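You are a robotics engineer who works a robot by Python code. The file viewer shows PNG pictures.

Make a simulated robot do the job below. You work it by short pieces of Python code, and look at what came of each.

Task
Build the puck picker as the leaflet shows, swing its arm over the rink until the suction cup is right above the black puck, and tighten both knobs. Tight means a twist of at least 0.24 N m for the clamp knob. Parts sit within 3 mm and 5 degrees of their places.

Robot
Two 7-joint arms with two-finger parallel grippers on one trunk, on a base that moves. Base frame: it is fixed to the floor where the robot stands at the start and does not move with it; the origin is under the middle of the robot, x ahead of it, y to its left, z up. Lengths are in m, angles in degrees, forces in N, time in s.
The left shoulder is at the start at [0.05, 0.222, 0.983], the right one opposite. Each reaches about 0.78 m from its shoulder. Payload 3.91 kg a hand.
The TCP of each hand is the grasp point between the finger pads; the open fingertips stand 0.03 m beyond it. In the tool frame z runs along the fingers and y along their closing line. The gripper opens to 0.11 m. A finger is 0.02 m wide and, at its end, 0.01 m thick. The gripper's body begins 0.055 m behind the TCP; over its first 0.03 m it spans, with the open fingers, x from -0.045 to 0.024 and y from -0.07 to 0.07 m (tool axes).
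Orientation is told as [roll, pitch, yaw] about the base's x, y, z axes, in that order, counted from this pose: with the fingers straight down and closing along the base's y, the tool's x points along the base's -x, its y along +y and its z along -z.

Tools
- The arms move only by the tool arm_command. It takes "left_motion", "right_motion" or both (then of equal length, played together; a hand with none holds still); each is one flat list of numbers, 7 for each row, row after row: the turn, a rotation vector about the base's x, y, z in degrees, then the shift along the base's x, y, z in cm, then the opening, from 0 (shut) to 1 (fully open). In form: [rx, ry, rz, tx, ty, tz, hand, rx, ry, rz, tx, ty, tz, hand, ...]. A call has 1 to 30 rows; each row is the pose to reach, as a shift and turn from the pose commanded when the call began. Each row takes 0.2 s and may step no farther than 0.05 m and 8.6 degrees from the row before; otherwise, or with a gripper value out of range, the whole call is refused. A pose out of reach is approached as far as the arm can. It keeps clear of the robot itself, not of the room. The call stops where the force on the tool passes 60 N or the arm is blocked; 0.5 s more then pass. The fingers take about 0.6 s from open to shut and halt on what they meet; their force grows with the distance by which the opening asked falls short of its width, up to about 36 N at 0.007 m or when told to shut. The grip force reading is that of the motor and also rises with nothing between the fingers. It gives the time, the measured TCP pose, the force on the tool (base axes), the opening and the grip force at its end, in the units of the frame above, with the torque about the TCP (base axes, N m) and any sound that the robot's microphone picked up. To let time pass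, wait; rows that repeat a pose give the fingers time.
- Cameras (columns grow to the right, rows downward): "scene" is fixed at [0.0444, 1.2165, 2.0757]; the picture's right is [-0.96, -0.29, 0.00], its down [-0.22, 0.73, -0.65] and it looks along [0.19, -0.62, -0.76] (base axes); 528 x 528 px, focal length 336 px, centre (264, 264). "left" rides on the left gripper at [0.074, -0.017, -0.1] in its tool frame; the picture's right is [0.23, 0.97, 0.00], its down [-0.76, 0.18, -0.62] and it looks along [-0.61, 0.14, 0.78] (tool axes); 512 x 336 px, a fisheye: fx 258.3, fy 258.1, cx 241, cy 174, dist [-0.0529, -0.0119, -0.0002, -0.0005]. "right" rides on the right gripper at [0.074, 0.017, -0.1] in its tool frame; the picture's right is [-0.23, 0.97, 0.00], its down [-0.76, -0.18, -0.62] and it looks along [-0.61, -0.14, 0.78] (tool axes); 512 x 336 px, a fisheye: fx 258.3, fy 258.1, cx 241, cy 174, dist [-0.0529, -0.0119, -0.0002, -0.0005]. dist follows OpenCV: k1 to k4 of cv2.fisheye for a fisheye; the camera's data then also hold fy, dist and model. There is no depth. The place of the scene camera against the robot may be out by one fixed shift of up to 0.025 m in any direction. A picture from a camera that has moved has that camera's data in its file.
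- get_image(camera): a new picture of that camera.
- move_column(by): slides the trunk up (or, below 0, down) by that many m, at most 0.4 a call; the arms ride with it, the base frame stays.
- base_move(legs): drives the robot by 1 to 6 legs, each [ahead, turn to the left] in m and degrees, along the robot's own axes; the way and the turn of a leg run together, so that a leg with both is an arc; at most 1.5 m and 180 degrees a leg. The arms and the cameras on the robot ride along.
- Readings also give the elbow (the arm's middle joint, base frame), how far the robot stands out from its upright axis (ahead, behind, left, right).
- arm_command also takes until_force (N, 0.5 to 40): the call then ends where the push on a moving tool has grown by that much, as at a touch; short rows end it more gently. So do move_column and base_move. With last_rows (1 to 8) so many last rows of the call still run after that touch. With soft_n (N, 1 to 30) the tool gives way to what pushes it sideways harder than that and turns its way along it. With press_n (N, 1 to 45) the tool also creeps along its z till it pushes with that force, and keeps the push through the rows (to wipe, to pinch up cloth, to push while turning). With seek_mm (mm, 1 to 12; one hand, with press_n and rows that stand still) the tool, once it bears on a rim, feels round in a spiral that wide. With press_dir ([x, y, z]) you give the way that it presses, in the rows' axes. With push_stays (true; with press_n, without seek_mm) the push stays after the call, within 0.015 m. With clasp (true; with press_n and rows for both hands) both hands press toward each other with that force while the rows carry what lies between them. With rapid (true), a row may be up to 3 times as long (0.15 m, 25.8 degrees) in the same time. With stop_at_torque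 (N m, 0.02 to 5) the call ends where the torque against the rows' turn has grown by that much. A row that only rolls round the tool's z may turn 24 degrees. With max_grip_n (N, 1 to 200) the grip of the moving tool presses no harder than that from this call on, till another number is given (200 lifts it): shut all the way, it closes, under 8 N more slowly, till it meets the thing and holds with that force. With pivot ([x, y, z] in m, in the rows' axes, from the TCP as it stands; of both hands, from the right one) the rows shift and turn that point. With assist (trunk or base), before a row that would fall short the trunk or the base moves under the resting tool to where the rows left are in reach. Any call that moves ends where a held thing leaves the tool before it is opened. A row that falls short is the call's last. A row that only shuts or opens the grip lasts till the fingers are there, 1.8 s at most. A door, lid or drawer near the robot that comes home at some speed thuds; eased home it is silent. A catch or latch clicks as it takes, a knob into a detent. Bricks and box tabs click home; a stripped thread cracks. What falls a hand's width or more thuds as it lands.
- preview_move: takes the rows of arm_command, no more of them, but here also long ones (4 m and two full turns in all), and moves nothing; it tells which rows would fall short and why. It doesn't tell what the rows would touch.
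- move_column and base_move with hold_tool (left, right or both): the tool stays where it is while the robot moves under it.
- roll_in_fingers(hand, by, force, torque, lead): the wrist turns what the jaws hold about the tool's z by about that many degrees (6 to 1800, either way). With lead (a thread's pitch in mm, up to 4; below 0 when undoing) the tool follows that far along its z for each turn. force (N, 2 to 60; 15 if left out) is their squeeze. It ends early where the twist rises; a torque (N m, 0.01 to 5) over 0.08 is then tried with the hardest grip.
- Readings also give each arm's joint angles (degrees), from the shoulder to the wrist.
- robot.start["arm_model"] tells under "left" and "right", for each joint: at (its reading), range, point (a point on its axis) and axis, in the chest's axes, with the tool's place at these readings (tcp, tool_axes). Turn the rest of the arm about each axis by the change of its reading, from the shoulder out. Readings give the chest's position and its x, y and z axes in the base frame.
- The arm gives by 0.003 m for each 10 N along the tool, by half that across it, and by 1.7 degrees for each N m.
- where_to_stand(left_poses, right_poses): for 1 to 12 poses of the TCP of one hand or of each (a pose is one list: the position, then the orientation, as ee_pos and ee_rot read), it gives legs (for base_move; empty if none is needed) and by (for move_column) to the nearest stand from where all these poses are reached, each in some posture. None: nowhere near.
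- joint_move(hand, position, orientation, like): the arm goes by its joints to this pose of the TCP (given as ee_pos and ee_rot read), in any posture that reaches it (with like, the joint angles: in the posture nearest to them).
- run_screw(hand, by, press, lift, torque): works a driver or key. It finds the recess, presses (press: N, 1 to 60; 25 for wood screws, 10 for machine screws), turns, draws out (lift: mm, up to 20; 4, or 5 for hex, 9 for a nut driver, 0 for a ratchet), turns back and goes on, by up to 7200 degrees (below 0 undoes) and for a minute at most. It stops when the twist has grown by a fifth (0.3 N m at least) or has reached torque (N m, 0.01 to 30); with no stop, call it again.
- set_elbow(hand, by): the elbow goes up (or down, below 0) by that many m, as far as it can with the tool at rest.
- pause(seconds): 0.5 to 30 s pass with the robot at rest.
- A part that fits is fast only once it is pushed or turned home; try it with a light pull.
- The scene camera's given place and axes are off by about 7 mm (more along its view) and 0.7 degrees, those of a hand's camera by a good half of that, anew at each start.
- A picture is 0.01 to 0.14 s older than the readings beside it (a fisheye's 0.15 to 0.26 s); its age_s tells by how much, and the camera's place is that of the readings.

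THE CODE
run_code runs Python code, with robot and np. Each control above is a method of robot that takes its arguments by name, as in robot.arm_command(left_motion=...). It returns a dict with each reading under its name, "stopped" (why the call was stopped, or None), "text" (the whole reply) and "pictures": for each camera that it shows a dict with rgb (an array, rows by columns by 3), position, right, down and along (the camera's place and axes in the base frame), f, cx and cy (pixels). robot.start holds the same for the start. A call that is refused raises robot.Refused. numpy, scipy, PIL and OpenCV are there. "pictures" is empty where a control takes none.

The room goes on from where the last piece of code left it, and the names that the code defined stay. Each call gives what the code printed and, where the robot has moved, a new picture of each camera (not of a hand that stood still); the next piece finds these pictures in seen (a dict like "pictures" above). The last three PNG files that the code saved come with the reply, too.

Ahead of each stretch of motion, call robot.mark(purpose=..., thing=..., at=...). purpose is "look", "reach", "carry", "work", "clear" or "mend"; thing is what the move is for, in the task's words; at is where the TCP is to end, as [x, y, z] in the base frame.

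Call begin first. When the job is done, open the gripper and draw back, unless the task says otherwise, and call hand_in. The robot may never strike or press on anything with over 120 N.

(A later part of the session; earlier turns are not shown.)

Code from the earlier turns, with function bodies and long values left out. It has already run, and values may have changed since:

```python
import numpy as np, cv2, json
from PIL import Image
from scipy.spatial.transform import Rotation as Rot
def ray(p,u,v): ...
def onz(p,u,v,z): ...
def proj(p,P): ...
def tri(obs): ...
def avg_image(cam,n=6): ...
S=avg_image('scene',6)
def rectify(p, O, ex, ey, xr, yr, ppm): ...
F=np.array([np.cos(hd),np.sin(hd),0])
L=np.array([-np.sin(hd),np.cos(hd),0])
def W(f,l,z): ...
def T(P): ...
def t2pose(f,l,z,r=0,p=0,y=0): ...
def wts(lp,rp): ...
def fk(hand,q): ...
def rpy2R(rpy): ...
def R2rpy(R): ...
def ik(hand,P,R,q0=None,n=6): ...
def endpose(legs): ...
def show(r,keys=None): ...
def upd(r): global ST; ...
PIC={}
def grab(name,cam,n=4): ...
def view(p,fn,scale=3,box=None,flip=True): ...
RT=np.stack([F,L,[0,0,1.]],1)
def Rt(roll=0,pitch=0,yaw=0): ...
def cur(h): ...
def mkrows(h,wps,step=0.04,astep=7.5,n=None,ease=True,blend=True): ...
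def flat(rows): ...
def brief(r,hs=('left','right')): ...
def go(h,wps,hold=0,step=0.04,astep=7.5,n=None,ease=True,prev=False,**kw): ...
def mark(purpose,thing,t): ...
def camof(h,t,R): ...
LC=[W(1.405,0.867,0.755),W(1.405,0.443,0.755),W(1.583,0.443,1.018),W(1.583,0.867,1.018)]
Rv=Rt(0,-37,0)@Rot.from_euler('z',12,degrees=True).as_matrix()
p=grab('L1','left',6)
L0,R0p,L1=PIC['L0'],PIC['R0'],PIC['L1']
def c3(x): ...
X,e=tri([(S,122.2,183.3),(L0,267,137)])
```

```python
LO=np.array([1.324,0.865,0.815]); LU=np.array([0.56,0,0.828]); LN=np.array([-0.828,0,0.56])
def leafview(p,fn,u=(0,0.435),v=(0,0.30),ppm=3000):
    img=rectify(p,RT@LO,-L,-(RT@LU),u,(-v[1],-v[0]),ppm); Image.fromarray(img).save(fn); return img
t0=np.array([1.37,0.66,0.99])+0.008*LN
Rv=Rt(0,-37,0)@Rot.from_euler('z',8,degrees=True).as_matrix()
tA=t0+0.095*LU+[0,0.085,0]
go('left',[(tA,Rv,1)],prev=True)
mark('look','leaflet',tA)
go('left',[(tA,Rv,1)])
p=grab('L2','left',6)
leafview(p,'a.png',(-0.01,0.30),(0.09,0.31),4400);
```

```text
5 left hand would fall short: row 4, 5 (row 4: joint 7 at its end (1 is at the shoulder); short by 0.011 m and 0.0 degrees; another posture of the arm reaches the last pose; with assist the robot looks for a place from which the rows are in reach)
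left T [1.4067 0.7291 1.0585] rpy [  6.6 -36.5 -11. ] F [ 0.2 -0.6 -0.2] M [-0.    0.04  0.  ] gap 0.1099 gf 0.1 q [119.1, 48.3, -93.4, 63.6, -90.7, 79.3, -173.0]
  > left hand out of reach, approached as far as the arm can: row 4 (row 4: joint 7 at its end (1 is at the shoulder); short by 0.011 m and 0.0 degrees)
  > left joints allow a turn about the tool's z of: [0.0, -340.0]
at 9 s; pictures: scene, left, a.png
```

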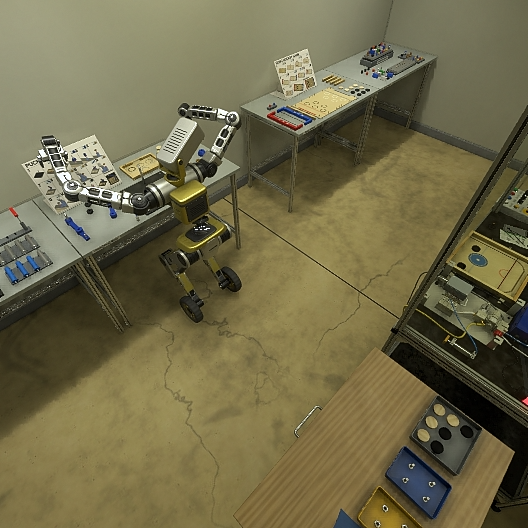

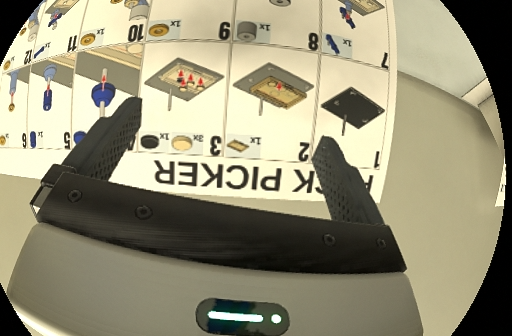

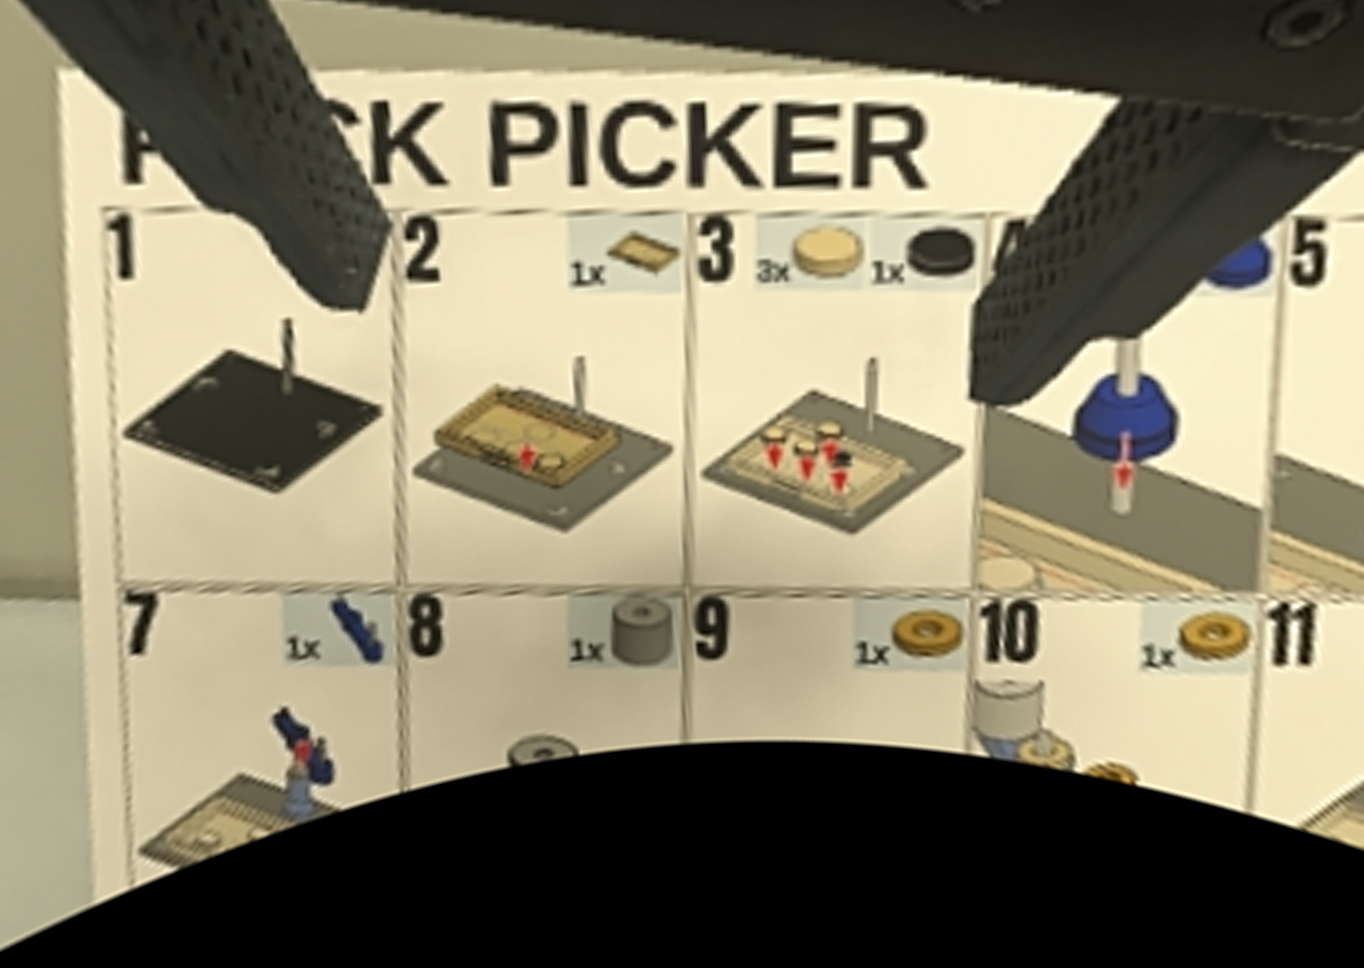

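```python
def safe_go(h,wps,**kw):
    k={a:b for a,b in kw.items() if a in('step','astep','n','ease')}
    rows=mkrows(h,wps,**k)
    t=robot.preview_move(**{h+'_motion':flat(rows)})['text']
    if 'every row is in reach' not in t: print('NOT RUN:',t); raise SystemExit_('reach')
    return go(h,wps,**kw)
class SystemExit_(Exception): pass
tB=t0-0.058*LU+[0,0.095,0]
mark('look','leaflet',tB)
safe_go('left',[(tB,Rv,1)])
p=grab('L3','left',6)
leafview(p,'a.png',(-0.01,0.27),(-0.005,0.195),5000);
```

```text
left T [1.3317 0.7548 0.9464] rpy [  5.8 -37.  -10.1] F [ 0.3 -0.1 -0.8] M [-0.01 -0.02  0.01] gap 0.1099 gf 0.1 q [111.8, 72.3, -95.4, 96.3, -97.3, 70.5, -162.1]
  > left joints allow a turn about the tool's z of: [10.0, -330.0]
at 11 s; pictures: scene, left, a.png
```

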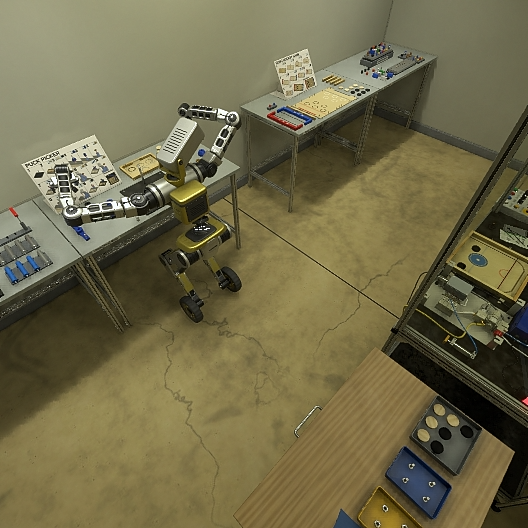

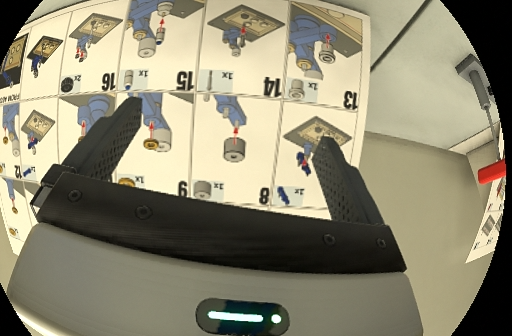

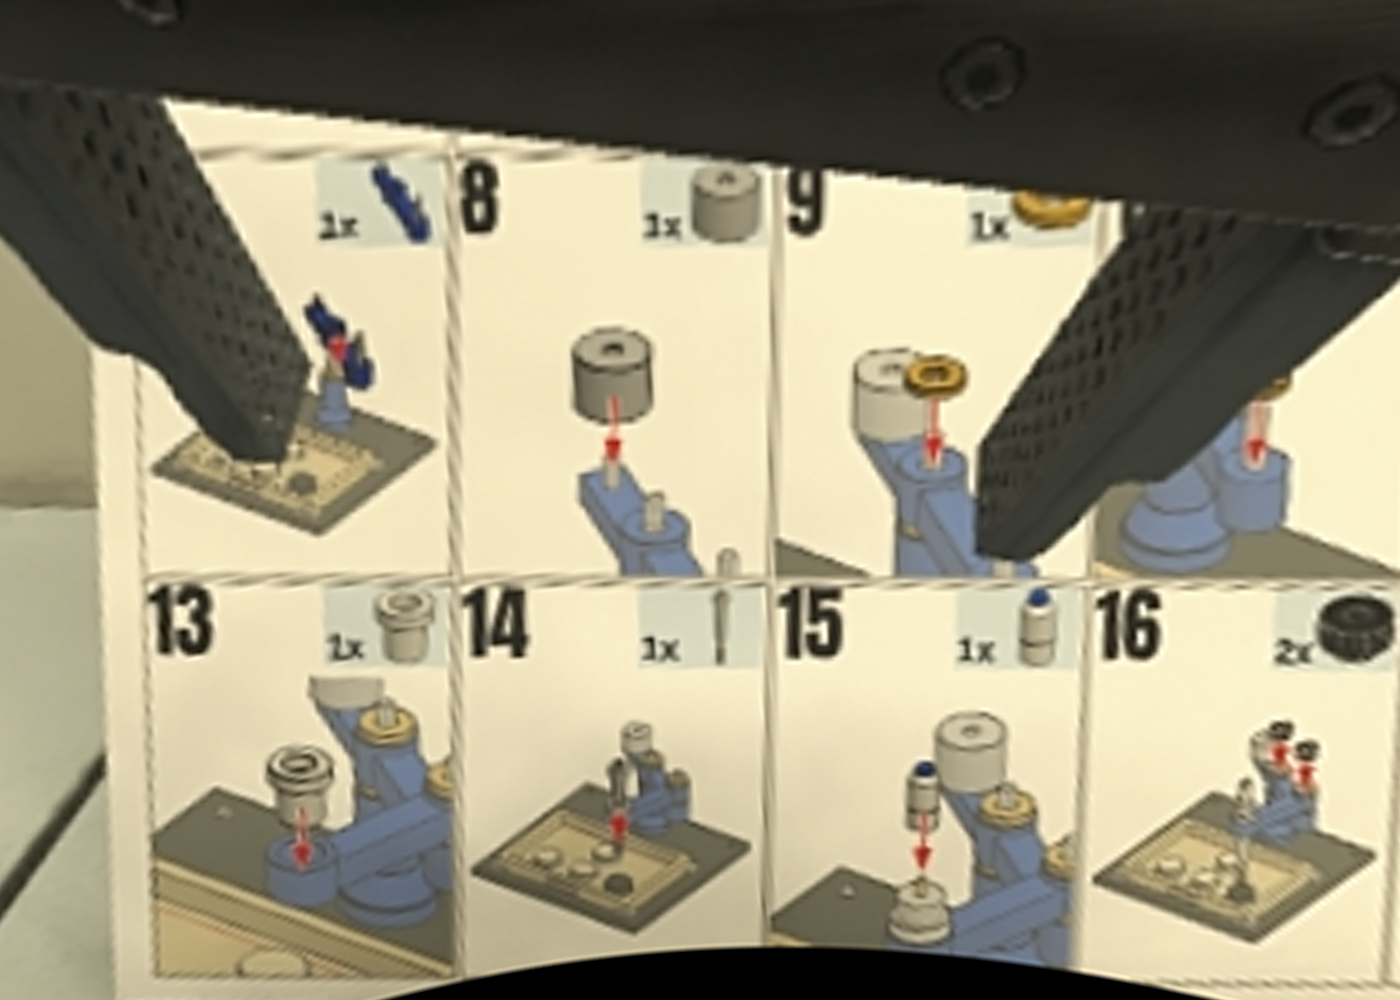

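```python
tC=t0-0.062*LU+[0,-0.125,0]
mark('look','leaflet',tC)
safe_go('left',[(tC,Rv,1)])
p=grab('L4','left',8)
leafview(p,'a.png',(0.18,0.44),(-0.005,0.195),5200);
leafview(p,'b.png',(0.28,0.43),(0.0,0.095),9500);
```

```text
left T [1.3285 0.5336 0.9412] rpy [  5.8 -36.3  -9.2] F [-0.4  0.7  0.3] M [ 0.02  0.   -0.03] gap 0.1099 gf 0.0 q [113.1, 45.2, -97.7, 106.2, -104.6, 76.8, -123.7]
  > left joints allow a turn about the tool's z of: [50.0, -300.0]
at 12 s; pictures: scene, left, a.png, b.png
```

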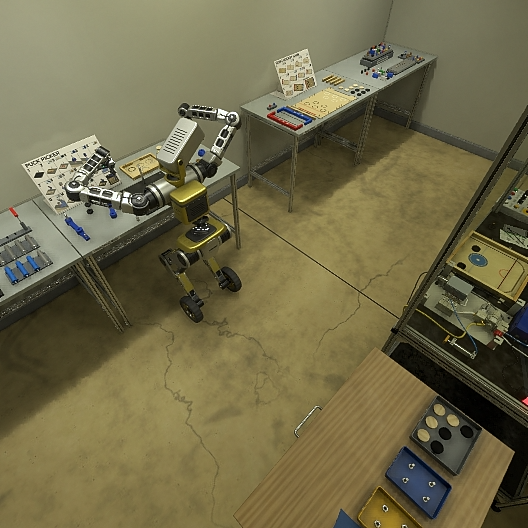

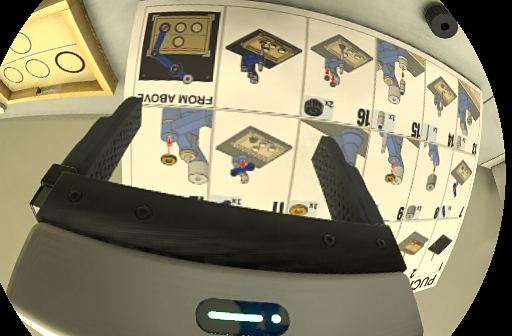

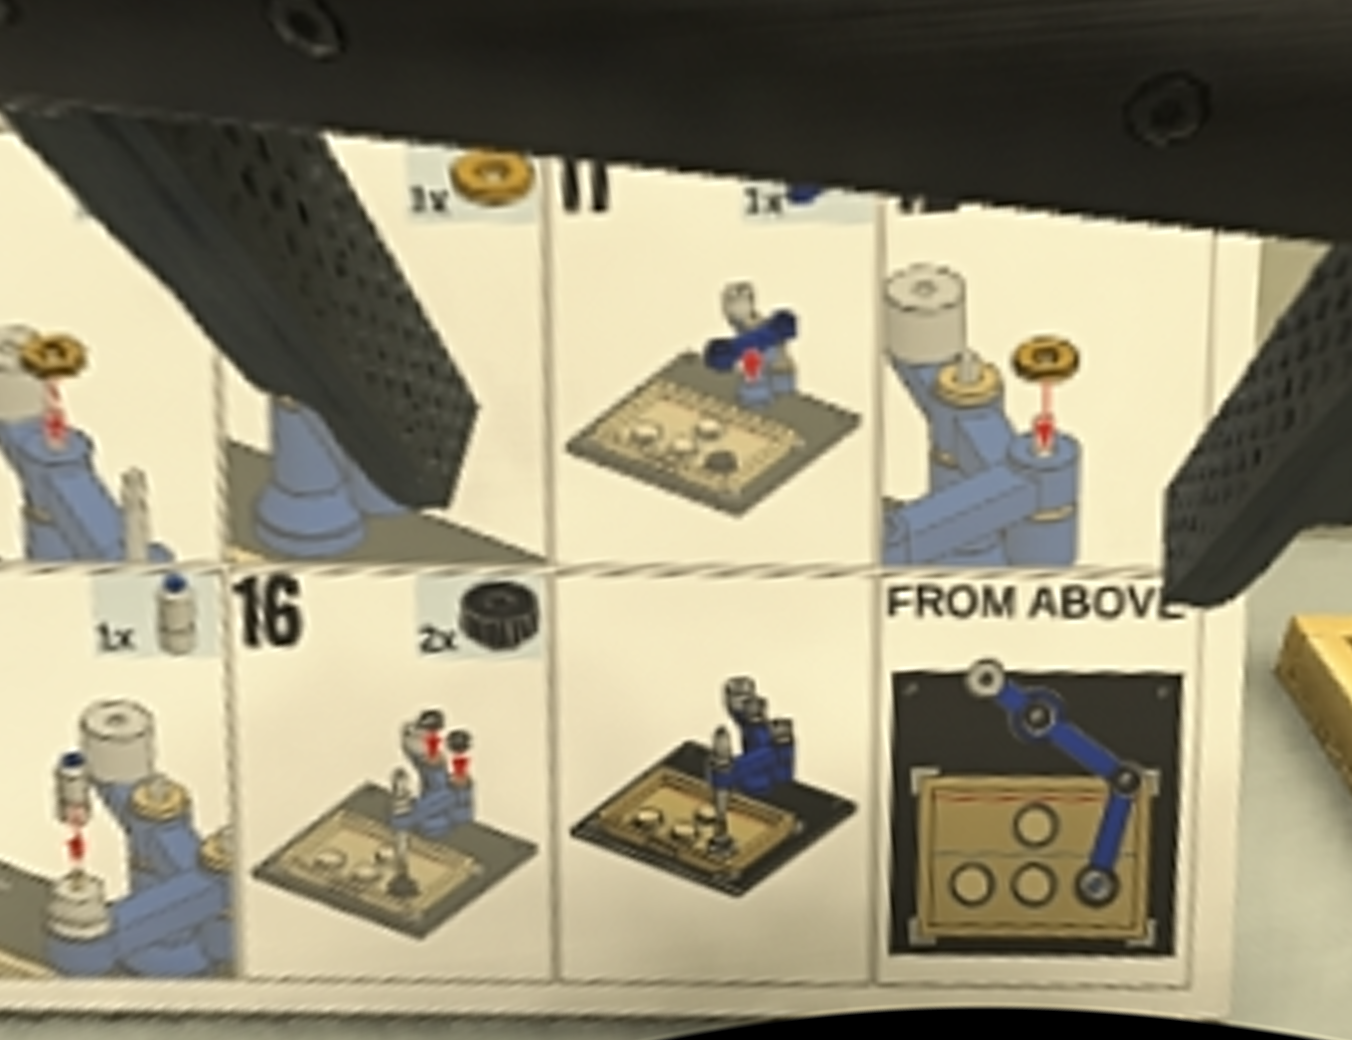

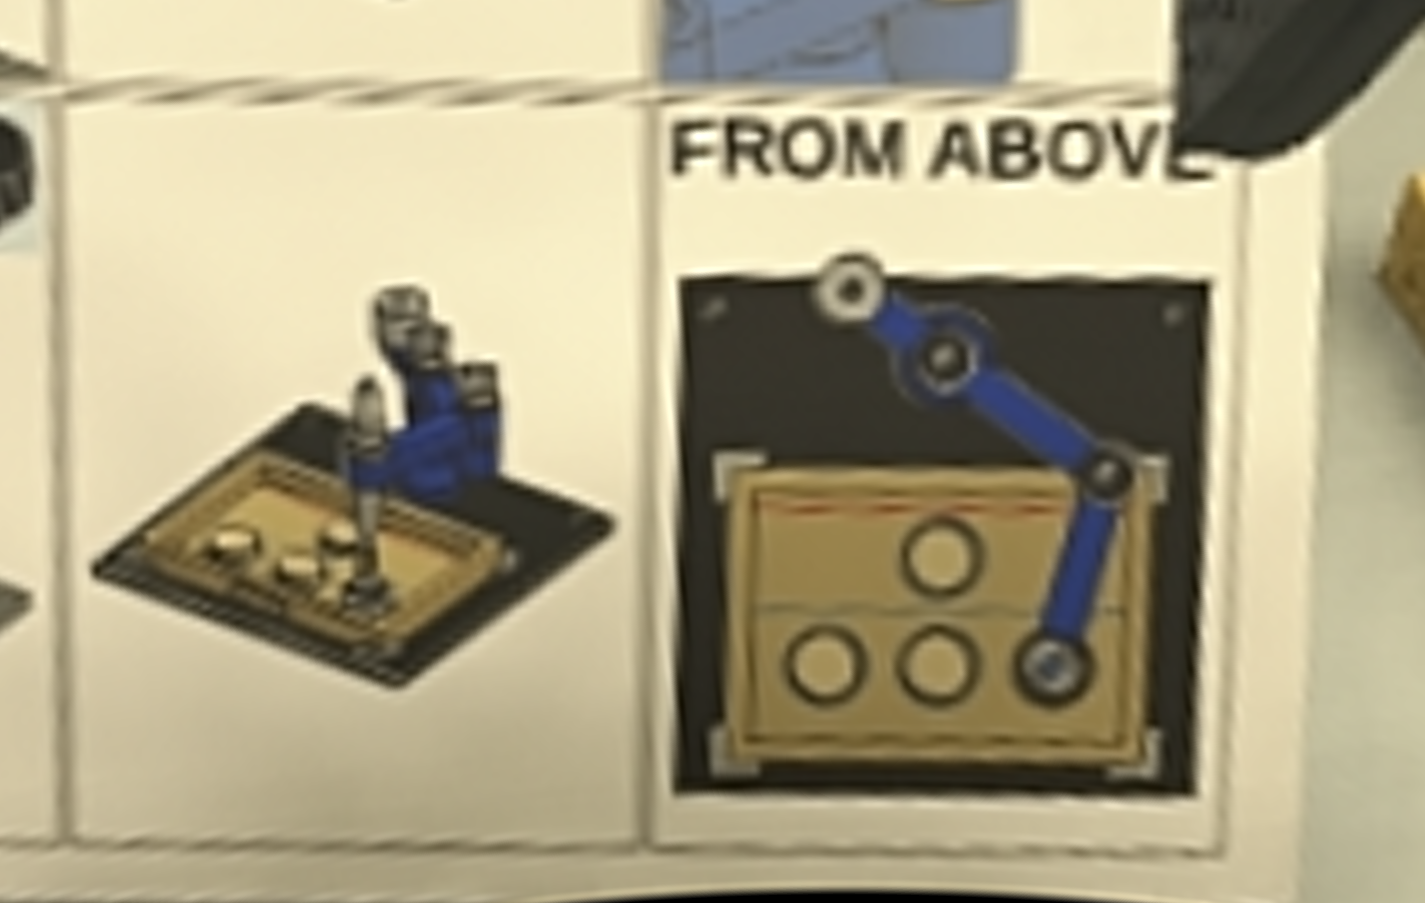

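```python
leafview(PIC['L2'],'a.png',(0.19,0.44),(0.16,0.29),5500);
a=leafview(PIC['L1'],'b.png',(0.0,0.15),(0.09,0.19),8000);
leafview(PIC['L2'],'c.png',(0.07,0.22),(0.18,0.27),9000);
```

```text
at 12 s; pictures: a.png, b.png, c.png
```

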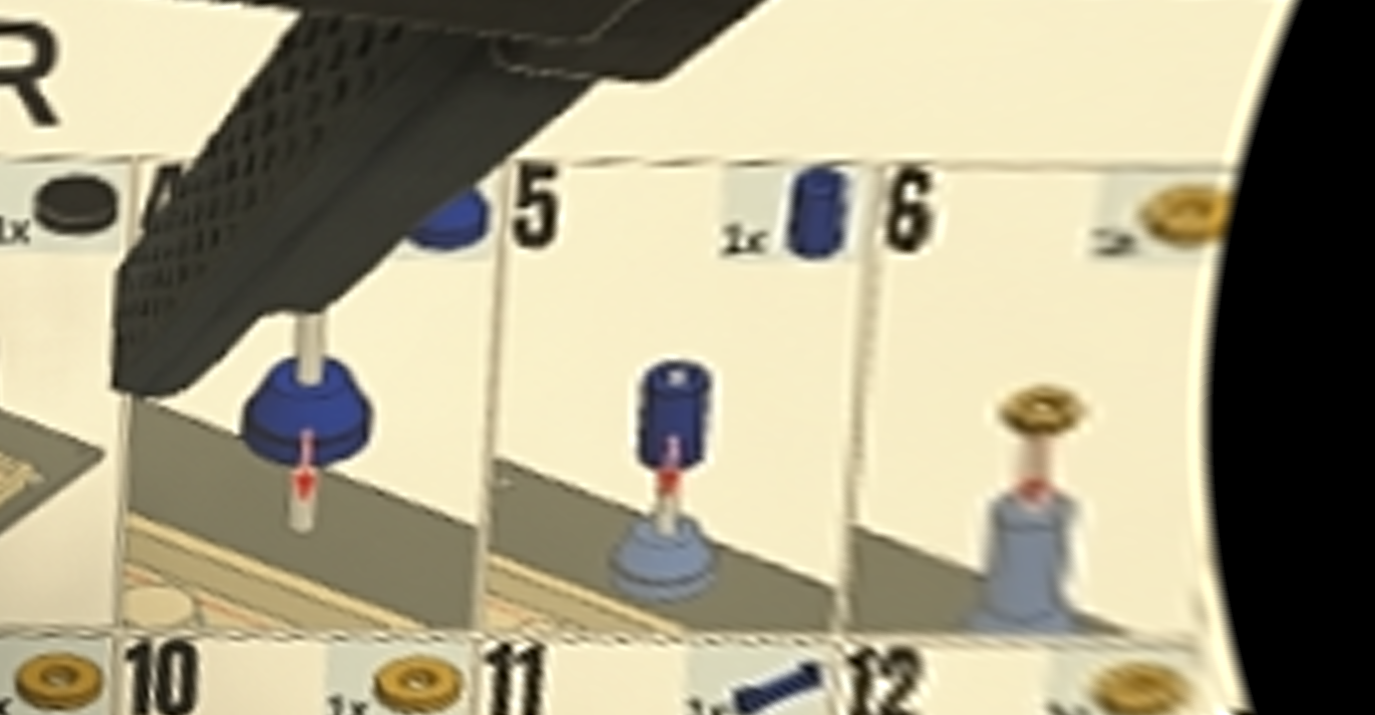

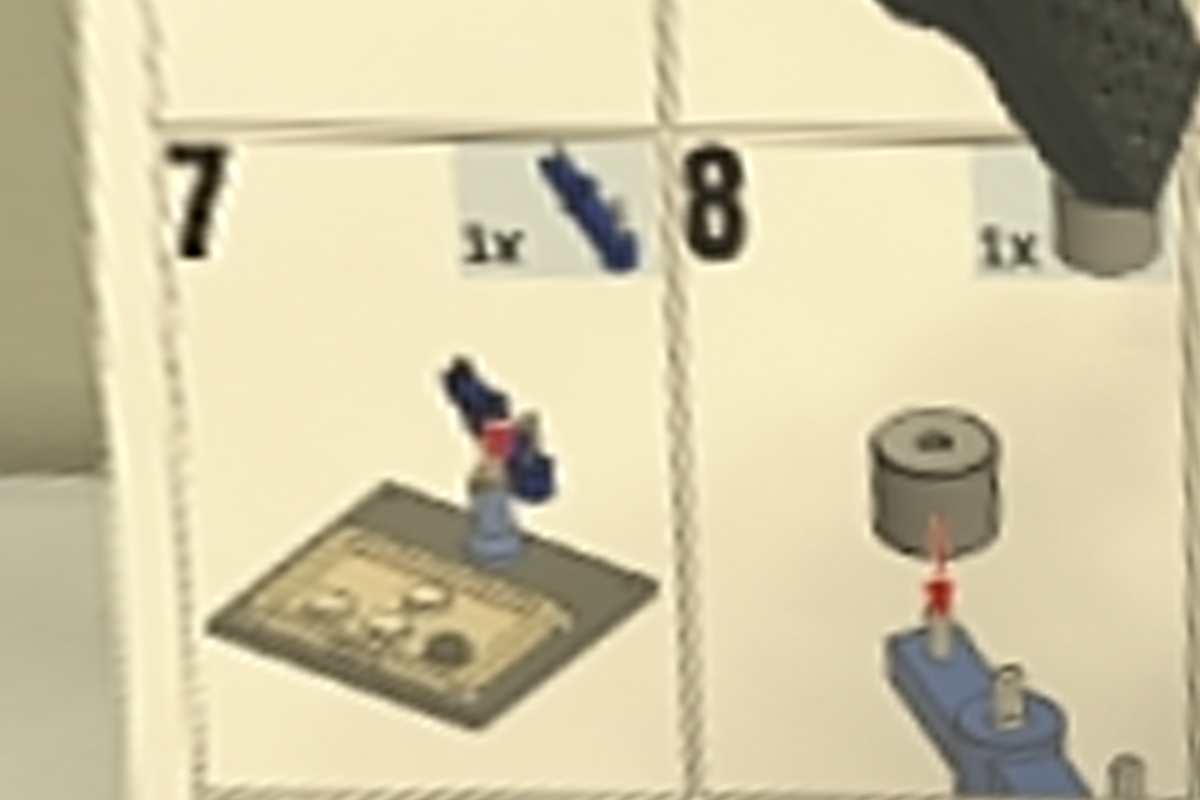

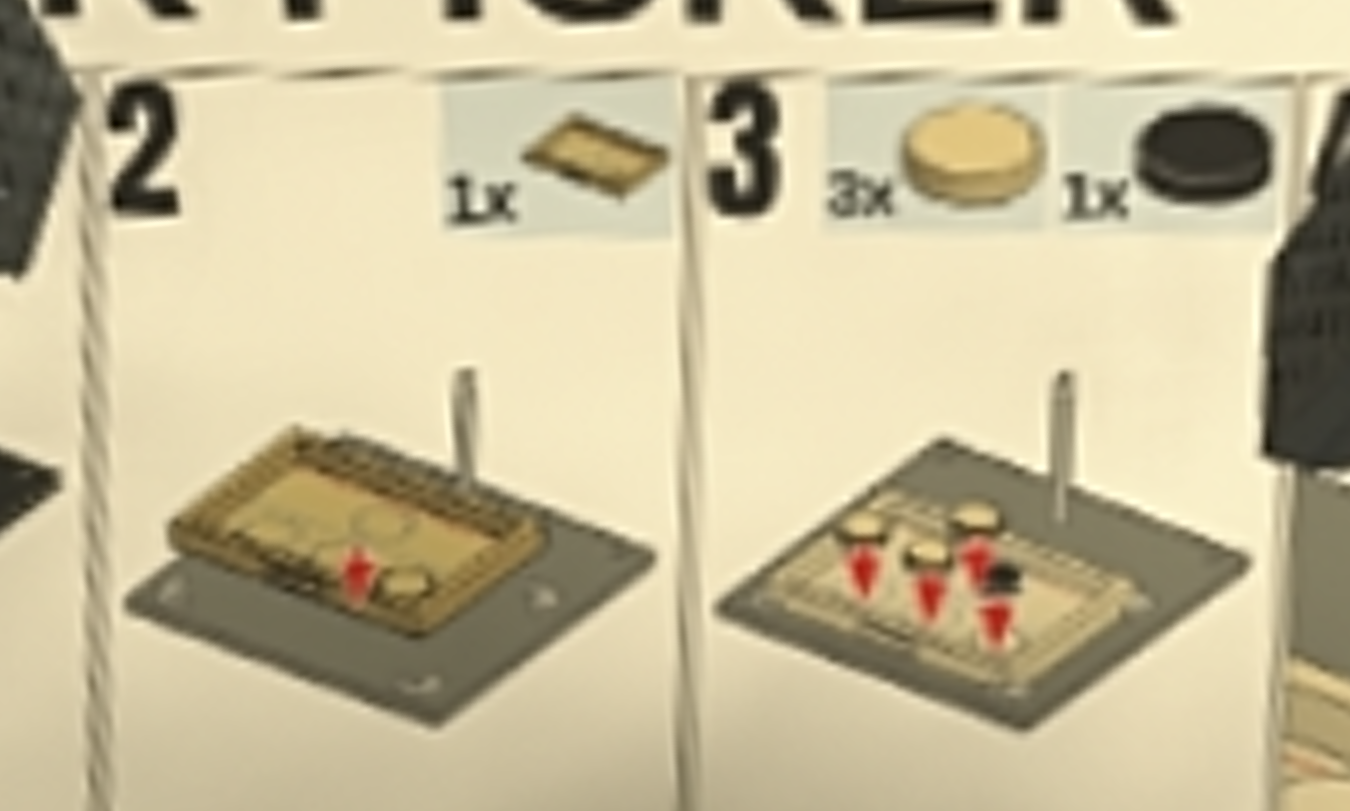

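```python
def top(p,z,fr,lr,ppm,fn=None,grid=0.05):
    img=rectify(p,[0,0,z],-L,-F,(-lr[1],-lr[0]),(-fr[1],-fr[0]),ppm).copy()
    if grid:
        for f in np.arange(np.ceil(fr[0]/grid)*grid,fr[1],grid):
            y=int(round((fr[1]-f)*ppm)); cv2.line(img,(0,y),(12,y),(255,0,0),1); cv2.putText(img,'%.3f'%f,(14,y+4),0,0.42,(255,0,0),1)
            for l in np.arange(np.ceil(lr[0]/grid)*grid,lr[1],grid):
                x=int(round((lr[1]-l)*ppm)); cv2.drawMarker(img,(x,y),(255,0,0),0,6,1)
        for l in np.arange(np.ceil(lr[0]/grid)*grid,lr[1],grid):
            x=int(round((lr[1]-l)*ppm)); cv2.putText(img,'%.3f'%l,(x-18,12),0,0.42,(255,0,0),1)
    if fn: Image.fromarray(img).save(fn)
    return img
top(PIC['L0'],0.812,(1.05,1.6),(-0.2,0.95),1300,'a.png')
top(PIC['R0'],0.812,(0.9,1.45),(-0.25,0.55),1700,'b.png')
top(S,0.812,(0.88,1.6),(-0.25,0.95),1200,'c.png');
```

```text
at 12 s; pictures: a.png, b.png, c.png
```

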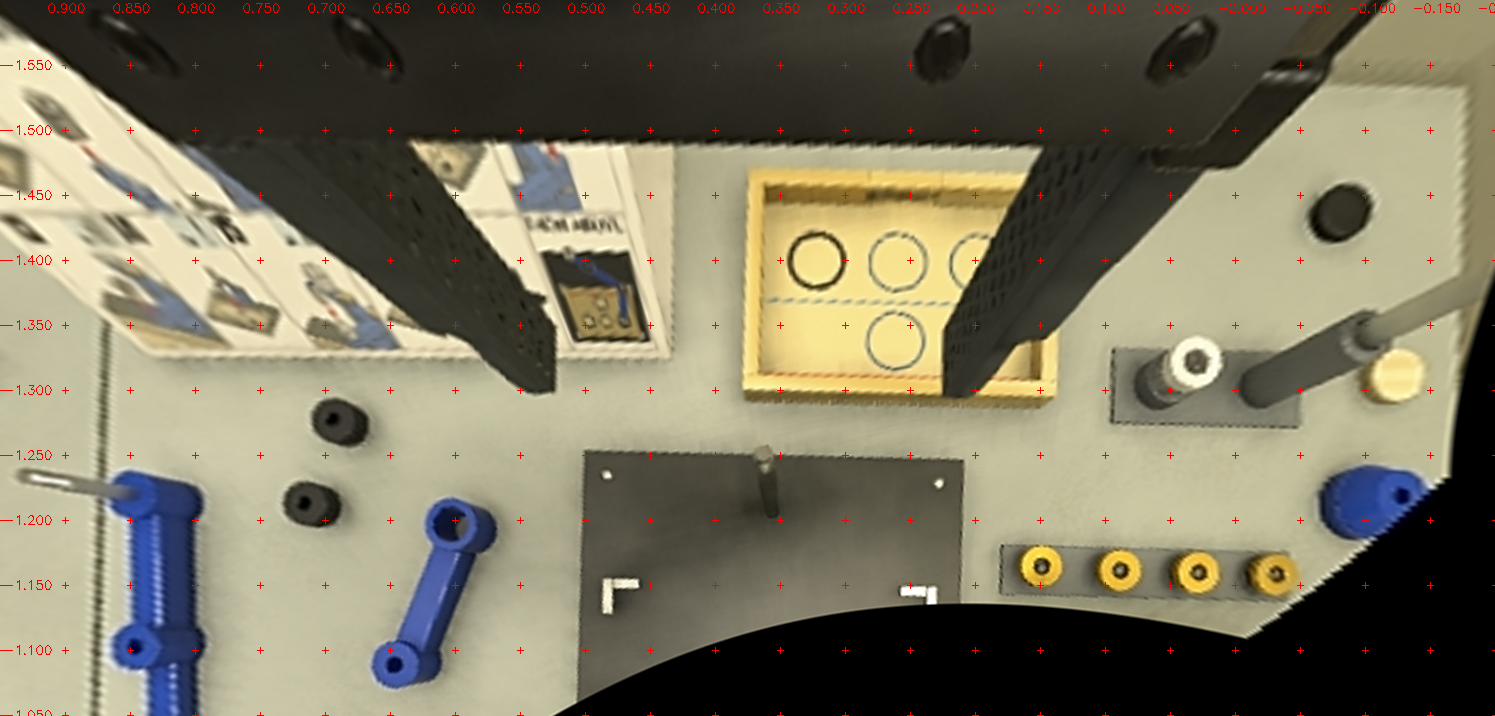

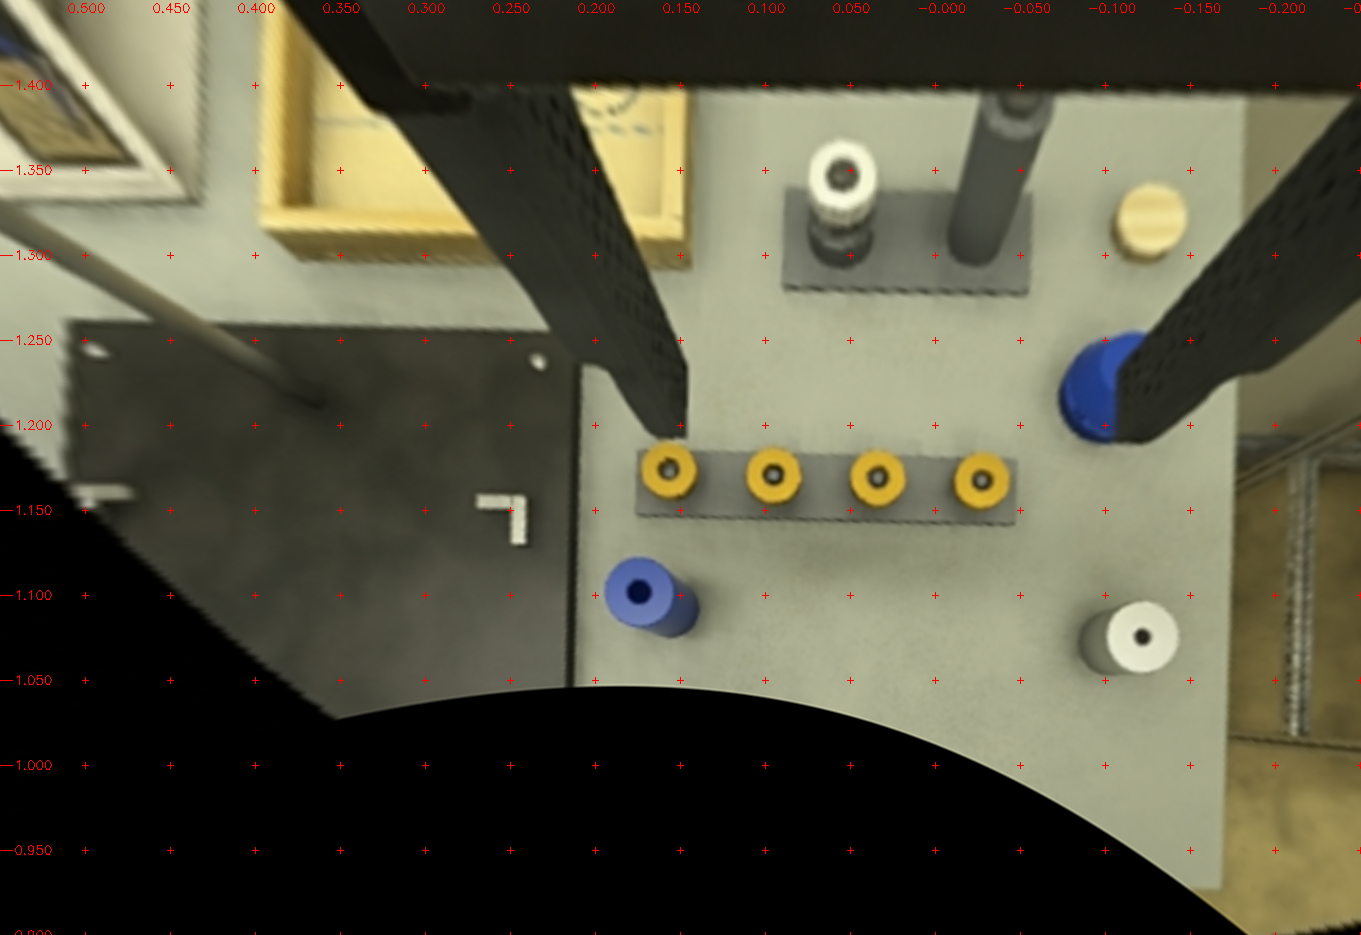

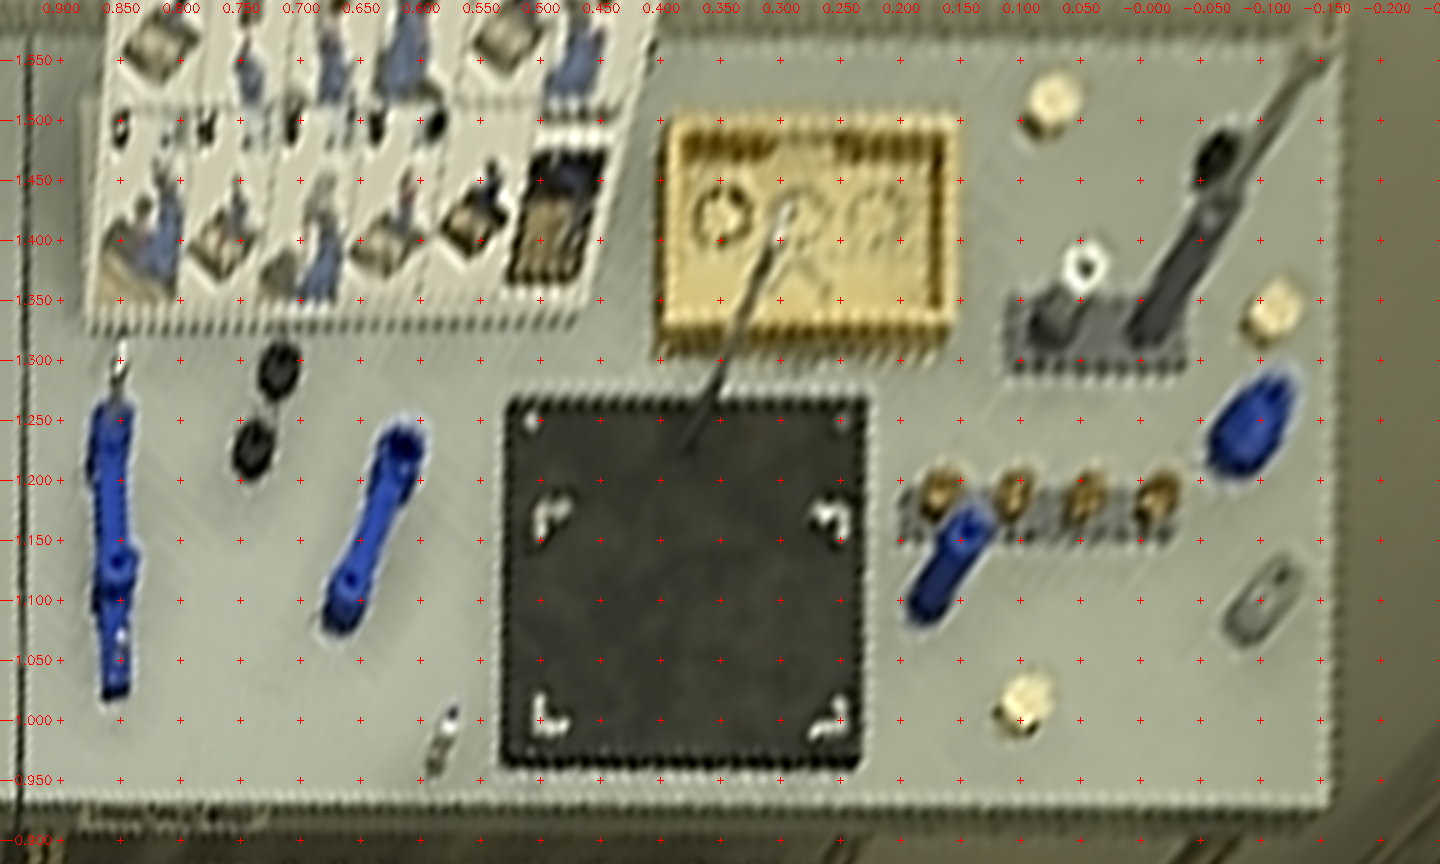

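```python
from scipy.sparse import lil_matrix
PIC['S']=S
CAL={'L':np.zeros(6),'R':np.zeros(6),'S':np.zeros(6)}
DP={}
def corr(p,c,dp=None):
    R=np.stack([p['right'],p['down'],p['along']],1)
    U,_,Vt=np.linalg.svd(R);R=U@Vt
    pos=np.array(p['position'])+R@c[3:]; R=R@Rot.from_rotvec(c[:3]).as_matrix()
    if dp is not None: R=Rot.from_rotvec(dp[:3]).as_matrix()@R; pos=pos+dp[3:]
    q=dict(p);q['position']=pos;q['right'],q['down'],q['along']=R.T;return q
def C(n,usedp=False): return corr(PIC[n],CAL[n[0]],DP.get(n) if usedp else None)
# gripper masks (open fingers)
def gmask(n):
    m=np.full((336,512),255,np.uint8)
    if n[0]=='L': poly=[(0,336),(25,190),(55,160),(95,113),(125,92),(146,94),(145,130),(122,178),(322,212),(308,160),(318,130),(338,133),(370,180),(395,222),(410,250),(430,336)]
    else: poly=[(50,336),(72,240),(110,178),(135,145),(155,145),(165,172),(143,238),(365,203),(330,140),(328,107),(352,108),(385,135),(412,188),(435,205),(440,260),(470,336)]
    cv2.fillPoly(m,[np.array(poly)],0)
    Y,X=np.mgrid[:336,:512]; m[np.hypot(X-241,Y-174)>255]=0
    return cv2.erode(m,np.ones((5,5),np.uint8),borderValue=0)
def match_plane(names,O,ex,ey,xr,yr,ppm,win=14,search=14,maxn=150,minc=0.9,tag='p',masks=None):
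    ims={};ms={}
    for n in names:
        p=C(n); g=cv2.cvtColor(rectify(p,O,ex,ey,xr,yr,ppm),cv2.COLOR_RGB2GRAY).astype(np.float32)
        q=dict(p);q['rgb']=masks[n] if masks and n in masks else gmask(n); ms[n]=rectify(q,O,ex,ey,xr,yr,ppm)>250; ims[n]=cv2.GaussianBlur(g,(0,0),1.2)
    out=[];cnt=0;used=[]
    for i,a in enumerate(names[:-1]):
        ma=cv2.erode(ms[a].astype(np.uint8),np.ones((2*win+1,)*2,np.uint8),borderValue=0)
        pts=cv2.goodFeaturesToTrack(ims[a],maxn,0.02,win,mask=ma,blockSize=9)
        if pts is None: continue
        for x,y in pts[:,0].astype(int):
            if any(abs(x-u)<win and abs(y-v)<win for u,v in used): continue
            tp=ims[a][y-win:y+win+1,x-win:x+win+1]; ob=[(a,x,y)]
            for b in names[i+1:]:
                r=win+search
                if y<r or x<r or y+r>=ims[b].shape[0] or x+r>=ims[b].shape[1]: continue
                res=cv2.matchTemplate(ims[b][y-r:y+r+1,x-r:x+r+1],tp,cv2.TM_CCOEFF_NORMED)
                _,mx,_,(j,k)=cv2.minMaxLoc(res)
                if mx<minc or j in(0,2*search) or k in(0,2*search): continue
                dx=(res[k,j-1]-res[k,j+1])/(2*(res[k,j-1]-2*mx+res[k,j+1])); dy=(res[k-1,j]-res[k+1,j])/(2*(res[k-1,j]-2*mx+res[k+1,j]))
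                xb,yb=x+j-search,y+k-search
                if not ms[b][yb-win:yb+win+1,xb-win:xb+win+1].all(): continue
                ob.append((b,xb+dx,yb+dy))
            if len(ob)>1:
                used.append((x,y));cnt+=1
                for n,xx,yy in ob:
                    P=np.array(O)+np.array(ex)*(xr[0]+xx/ppm)+np.array(ey)*(yr[0]+yy/ppm)
                    u,v=proj(C(n),P)[0]; out.append((n,'%s%d'%(tag,cnt),u,v,0.35))
    return out
def BA(obs,known=None,verbose=True,psig=(np.radians(0.07),0.0004)):
    known=known or {}
    names=sorted({o[0] for o in obs}); ids=sorted({o[1] for o in obs}); ii={k:i for i,k in enumerate(ids)}
    X0=[]
    for k in ids:
        oo=[(C(o[0]),o[2],o[3]) for o in obs if o[1]==k]
        X0.append(tri(oo)[0] if len(oo)>1 else onz(*oo[0],0.81))
    cams=['L','R','S']; nc=18+6*len(names)
    x0=np.r_[np.concatenate([CAL[c] for c in cams]),np.zeros(6*len(names)),np.ravel(X0)]
    by={n:[o for o in obs if o[0]==n] for n in names}
    idx={n:np.array([ii[o[1]] for o in by[n]]) for n in names}; uv={n:np.array([o[2:4] for o in by[n]]) for n in names}; sg={n:np.array([o[4] for o in by[n]])[:,None] for n in names}
    cs=np.r_[[np.radians(.3)]*3,[.0028]*3,[np.radians(.3)]*3,[.0028]*3,[np.radians(.6)]*3,[.015]*3]
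    ps=np.tile(np.r_[[psig[0]]*3,[psig[1]]*3],len(names))
    kk=[k for k in known if k in ii]
    def f(x):
        X=x[nc:].reshape(-1,3); r=[]
        for j,n in enumerate(names):
            c=cams.index(n[0]); e=((proj(corr(PIC[n],x[6*c:6*c+6],x[18+6*j:24+6*j]),X[idx[n]])-uv[n])/sg[n]).ravel()
            r.append(np.sign(e)*np.sqrt(2*4*(np.sqrt(1+e*e/4)-1)))
        r+= [x[:18]/cs,x[18:nc]/ps]
        r.append(np.array([(X[ii[k],2]-known[k][0])/known[k][1] for k in kk]))
        r.append(EXTRA(x[:18]))
        return np.concatenate(r)
    m=len(f(x0)); Sp=lil_matrix((m,len(x0)),dtype=int); row=0
    for j,n in enumerate(names):
        c=cams.index(n[0])
        for i in idx[n]:
            Sp[row:row+2,6*c:6*c+6]=1;Sp[row:row+2,18+6*j:24+6*j]=1;Sp[row:row+2,nc+3*i:nc+3*i+3]=1;row+=2
    for i in range(nc): Sp[row+i,i]=1
    row+=nc
    for k in kk: Sp[row,nc+3*ii[k]+2]=1;row+=1
    Sp[row:,:18]=1
    from scipy.optimize._numdiff import approx_derivative,group_columns
    from scipy.sparse.linalg import spsolve
    import scipy.sparse as sp
    Sp=Sp.tocsr();g=group_columns(Sp);x=x0.copy()
    for it in range(14):
        J=approx_derivative(f,x,method='2-point',abs_step=1e-6,sparsity=(Sp,g)); r=f(x)
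        H=(J.T@J).tocsc()+sp.identity(len(x))*1e-2; dx=spsolve(H,-J.T@r); x+=dx
        if np.abs(dx).max()<2e-6: break
    for c,k in enumerate(cams): CAL[k]=x[6*c:6*c+6]
    for j,n in enumerate(names): DP[n]=x[18+6*j:24+6*j]
    X=x[nc:].reshape(-1,3)
    from scipy.sparse.linalg import splu
    E=np.zeros((len(x),18));E[:18]=np.eye(18);sd=np.sqrt(np.diag(splu(H).solve(E)[:18]))
    if verbose:
        for c,k in enumerate(cams): print(k,'rot',np.round(np.degrees(CAL[k][:3]),2),'+-',np.round(np.degrees(sd[6*c:6*c+3]),2),'pos mm',np.round(CAL[k][3:]*1e3,1),'+-',np.round(sd[6*c+3:6*c+6]*1e3,1))
        for n in names:
            e=proj(C(n,True),X[idx[n]])-uv[n]; print(n,len(e),'med err %.2f'%np.median(np.hypot(*e.T)),np.round(np.degrees(DP[n][:3]),2),np.round(DP[n][3:]*1e3,1))
    return {k:T(X[ii[k]]) for k in ids}
def EXTRA(x): return np.zeros(0)
OBS_leaf=match_plane(['L1','L3','L4','L2','L0'],RT@LO,-L,-(RT@LU),(-0.02,0.45),(-0.32,0.02),1800,tag='lf')
print(len(OBS_leaf))
PT=BA(OBS_leaf)
P=np.array(list(PT.values())); c=np.median(P,0); u,s,vt=np.linalg.svd(P-P.mean(0)); print(vt[2],s/np.sqrt(len(P)))
```

```text
170
L rot [-0.14  0.38 -0.06] +- [0.23 0.14 0.14] pos mm [ 1.   1.8 -4.3] +- [2.7 2.1 1.7]
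R rot [0. 0. 0.] +- [0.3 0.3 0.3] pos mm [0. 0. 0.] +- [2.8 2.8 2.8]
S rot [0. 0. 0.] +- [0.6 0.6 0.6] pos mm [0. 0. 0.] +- [15. 15. 15.]
L0 46 med err 0.04 [ 0.03 -0.04 -0.04] [ 0.1 -0.   0.1]
L1 39 med err 0.03 [-0.03 -0.   -0.04] [ 0.5 -0.4 -0.1]
L2 31 med err 0.04 [-0.05  0.02  0.02] [-0.3  0.1  0.5]
L3 1 med err 0.17 [ 0.01  0.03 -0.  ] [-0.2  0.  -0.2]
L4 53 med err 0.02 [0.03 0.   0.05] [-0.1  0.3 -0.2]
[-0.8621  0.0053  0.5068] [0.1086 0.0634 0.0021]
at 12 s; pictures: none, as the robot has not moved
```

```python
def fitleaf():
    global LO,LU,LN
    P=np.array([v for k,v in PT.items() if k.startswith('lf')])
    for i in range(3):
        c=P.mean(0);n=np.linalg.svd(P-c)[2][2]; d=(P-c)@n; P=P[np.abs(d)<2.5*d.std()]
    n=n*np.sign(n[2]); print(n,d.std())
    LN=np.array([n[0],0,n[2]]);LN/=np.linalg.norm(LN);LU=np.array([LN[2],0,-LN[0]]); LO=LO-LN*((LO-c)@LN)
fitleaf()
OBS_leaf=match_plane(['L1','L3','L4','L2','L0'],RT@LO,-L,-(RT@LU),(-0.02,0.45),(-0.32,0.02),1600,win=11,search=12,tag='lf',minc=0.88)
OBS_tab=match_plane(['L0','R0','L4'],[0,0,0.815],-L,-F,(-0.7,0.2),(-1.55,-1.0),1200,win=11,search=14,tag='tb',minc=0.85)
print(len(OBS_leaf),len(OBS_tab))
PT=BA(OBS_leaf+OBS_tab); fitleaf()
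for k,v in PT.items():
    if k.startswith('tb'): print(k,v,[o[0] for o in OBS_tab if o[1]==k])
```

```text
[-0.8651  0.0028  0.5015] 0.00047386757115158365
517 66
L rot [ 0.05  0.62 -0.43] +- [0.16 0.09 0.1 ] pos mm [-4.6  1.4 -3.8] +- [2.3 1.5 1.3]
R rot [ 0.08  0.16 -0.36] +- [0.24 0.18 0.14] pos mm [ 0.1 -0.8 -0.5] +- [2.6 2.  1.7]
S rot [0. 0. 0.] +- [0.6 0.6 0.6] pos mm [0. 0. 0.] +- [15. 15. 15.]
L0 116 med err 0.11 [ 0.    0.02 -0.22] [-0.1 -0.5  0. ]
L1 124 med err 0.06 [-0.03  0.09  0.05] [ 0.  -0.1 -1.2]
L2 62 med err 0.08 [0.03 0.14 0.03] [-0.8  1.4 -0.7]
L3 114 med err 0.08 [-0.14 -0.25  0.02] [ 1.7 -0.9  2.6]
L4 143 med err 0.07 [0.01 0.08 0.11] [-0.8  0.1 -0.7]
R0 24 med err 0.17 [-0.    0.01  0.02] [-0.  0. -0.]
[-0.8643  0.0028  0.5029] 0.00026952049316293717
tb1 [1.3381 0.4502 0.8163] ['L0', 'L4']
tb10 [1.3978 0.491  0.8236] ['L0', 'L4']
tb11 [ 1.3349 -0.1168  0.8129] ['L0', 'R0']
tb12 [ 1.276  -0.0497  0.814 ] ['L0', 'R0']
tb13 [1.1536 0.1053 0.8282] ['L0', 'R0']
tb14 [1.292  0.1457 0.8313] ['L0', 'R0']
tb15 [1.1552 0.0491 0.8285] ['L0', 'R0']
tb16 [1.1726 0.0498 0.8292] ['L0', 'R0']
tb17 [1.4213 0.4878 0.8036] ['L0', 'L4']
tb18 [1.2467 0.353  0.8235] ['L0', 'R0']
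tb19 [1.4334 0.2828 0.8207] ['L0', 'L4']
tb2 [1.1601 0.095  0.8283] ['L0', 'R0']
tb20 [ 1.3215 -0.1038  0.8229] ['L0', 'R0']
tb21 [1.3307 0.4745 0.8245] ['L0', 'L4']
tb22 [1.2487 0.3677 0.8195] ['L0', 'R0']
tb23 [1.1518 0.1562 0.8288] ['L0', 'R0']
tb24 [1.3366 0.4602 0.816 ] ['L0', 'L4']
tb25 [1.3694 0.3022 0.8102] ['L0', 'L4']
tb26 [ 1.2939 -0.111   0.8184] ['L0', 'R0']
tb27 [1.3728 0.29   0.8064] ['L0', 'L4']
tb28 [ 1.3111 -0.1012  0.8216] ['L0', 'R0']
tb29 [1.1632 0.1094 0.8283] ['L0', 'R0']
tb3 [1.1579 0.033  0.8282] ['L0', 'R0']
tb30 [1.3253 0.0882 0.8113] ['L0', 'R0']
tb31 [1.1535 0.1472 0.8285] ['L0', 'R0']
tb32 [1.1452 0.0957 0.8282] ['L0', 'R0']
tb33 [1.4897 0.62   0.8204] ['R0', 'L4']
tb4 [1.248  0.4942 0.8211] ['L0', 'R0']
tb5 [1.2798 0.0878 0.8105] ['L0', 'R0']
tb6 [1.3351 0.0869 0.8117] ['L0', 'R0']
tb7 [1.3215 0.0234 0.8164] ['L0', 'R0']
tb8 [1.4393 0.3568 0.8134] ['L0', 'L4']
tb9 [1.322  0.0065 0.81  ] ['L0', 'R0']
at 12 s; pictures: none, as the robot has not moved
```

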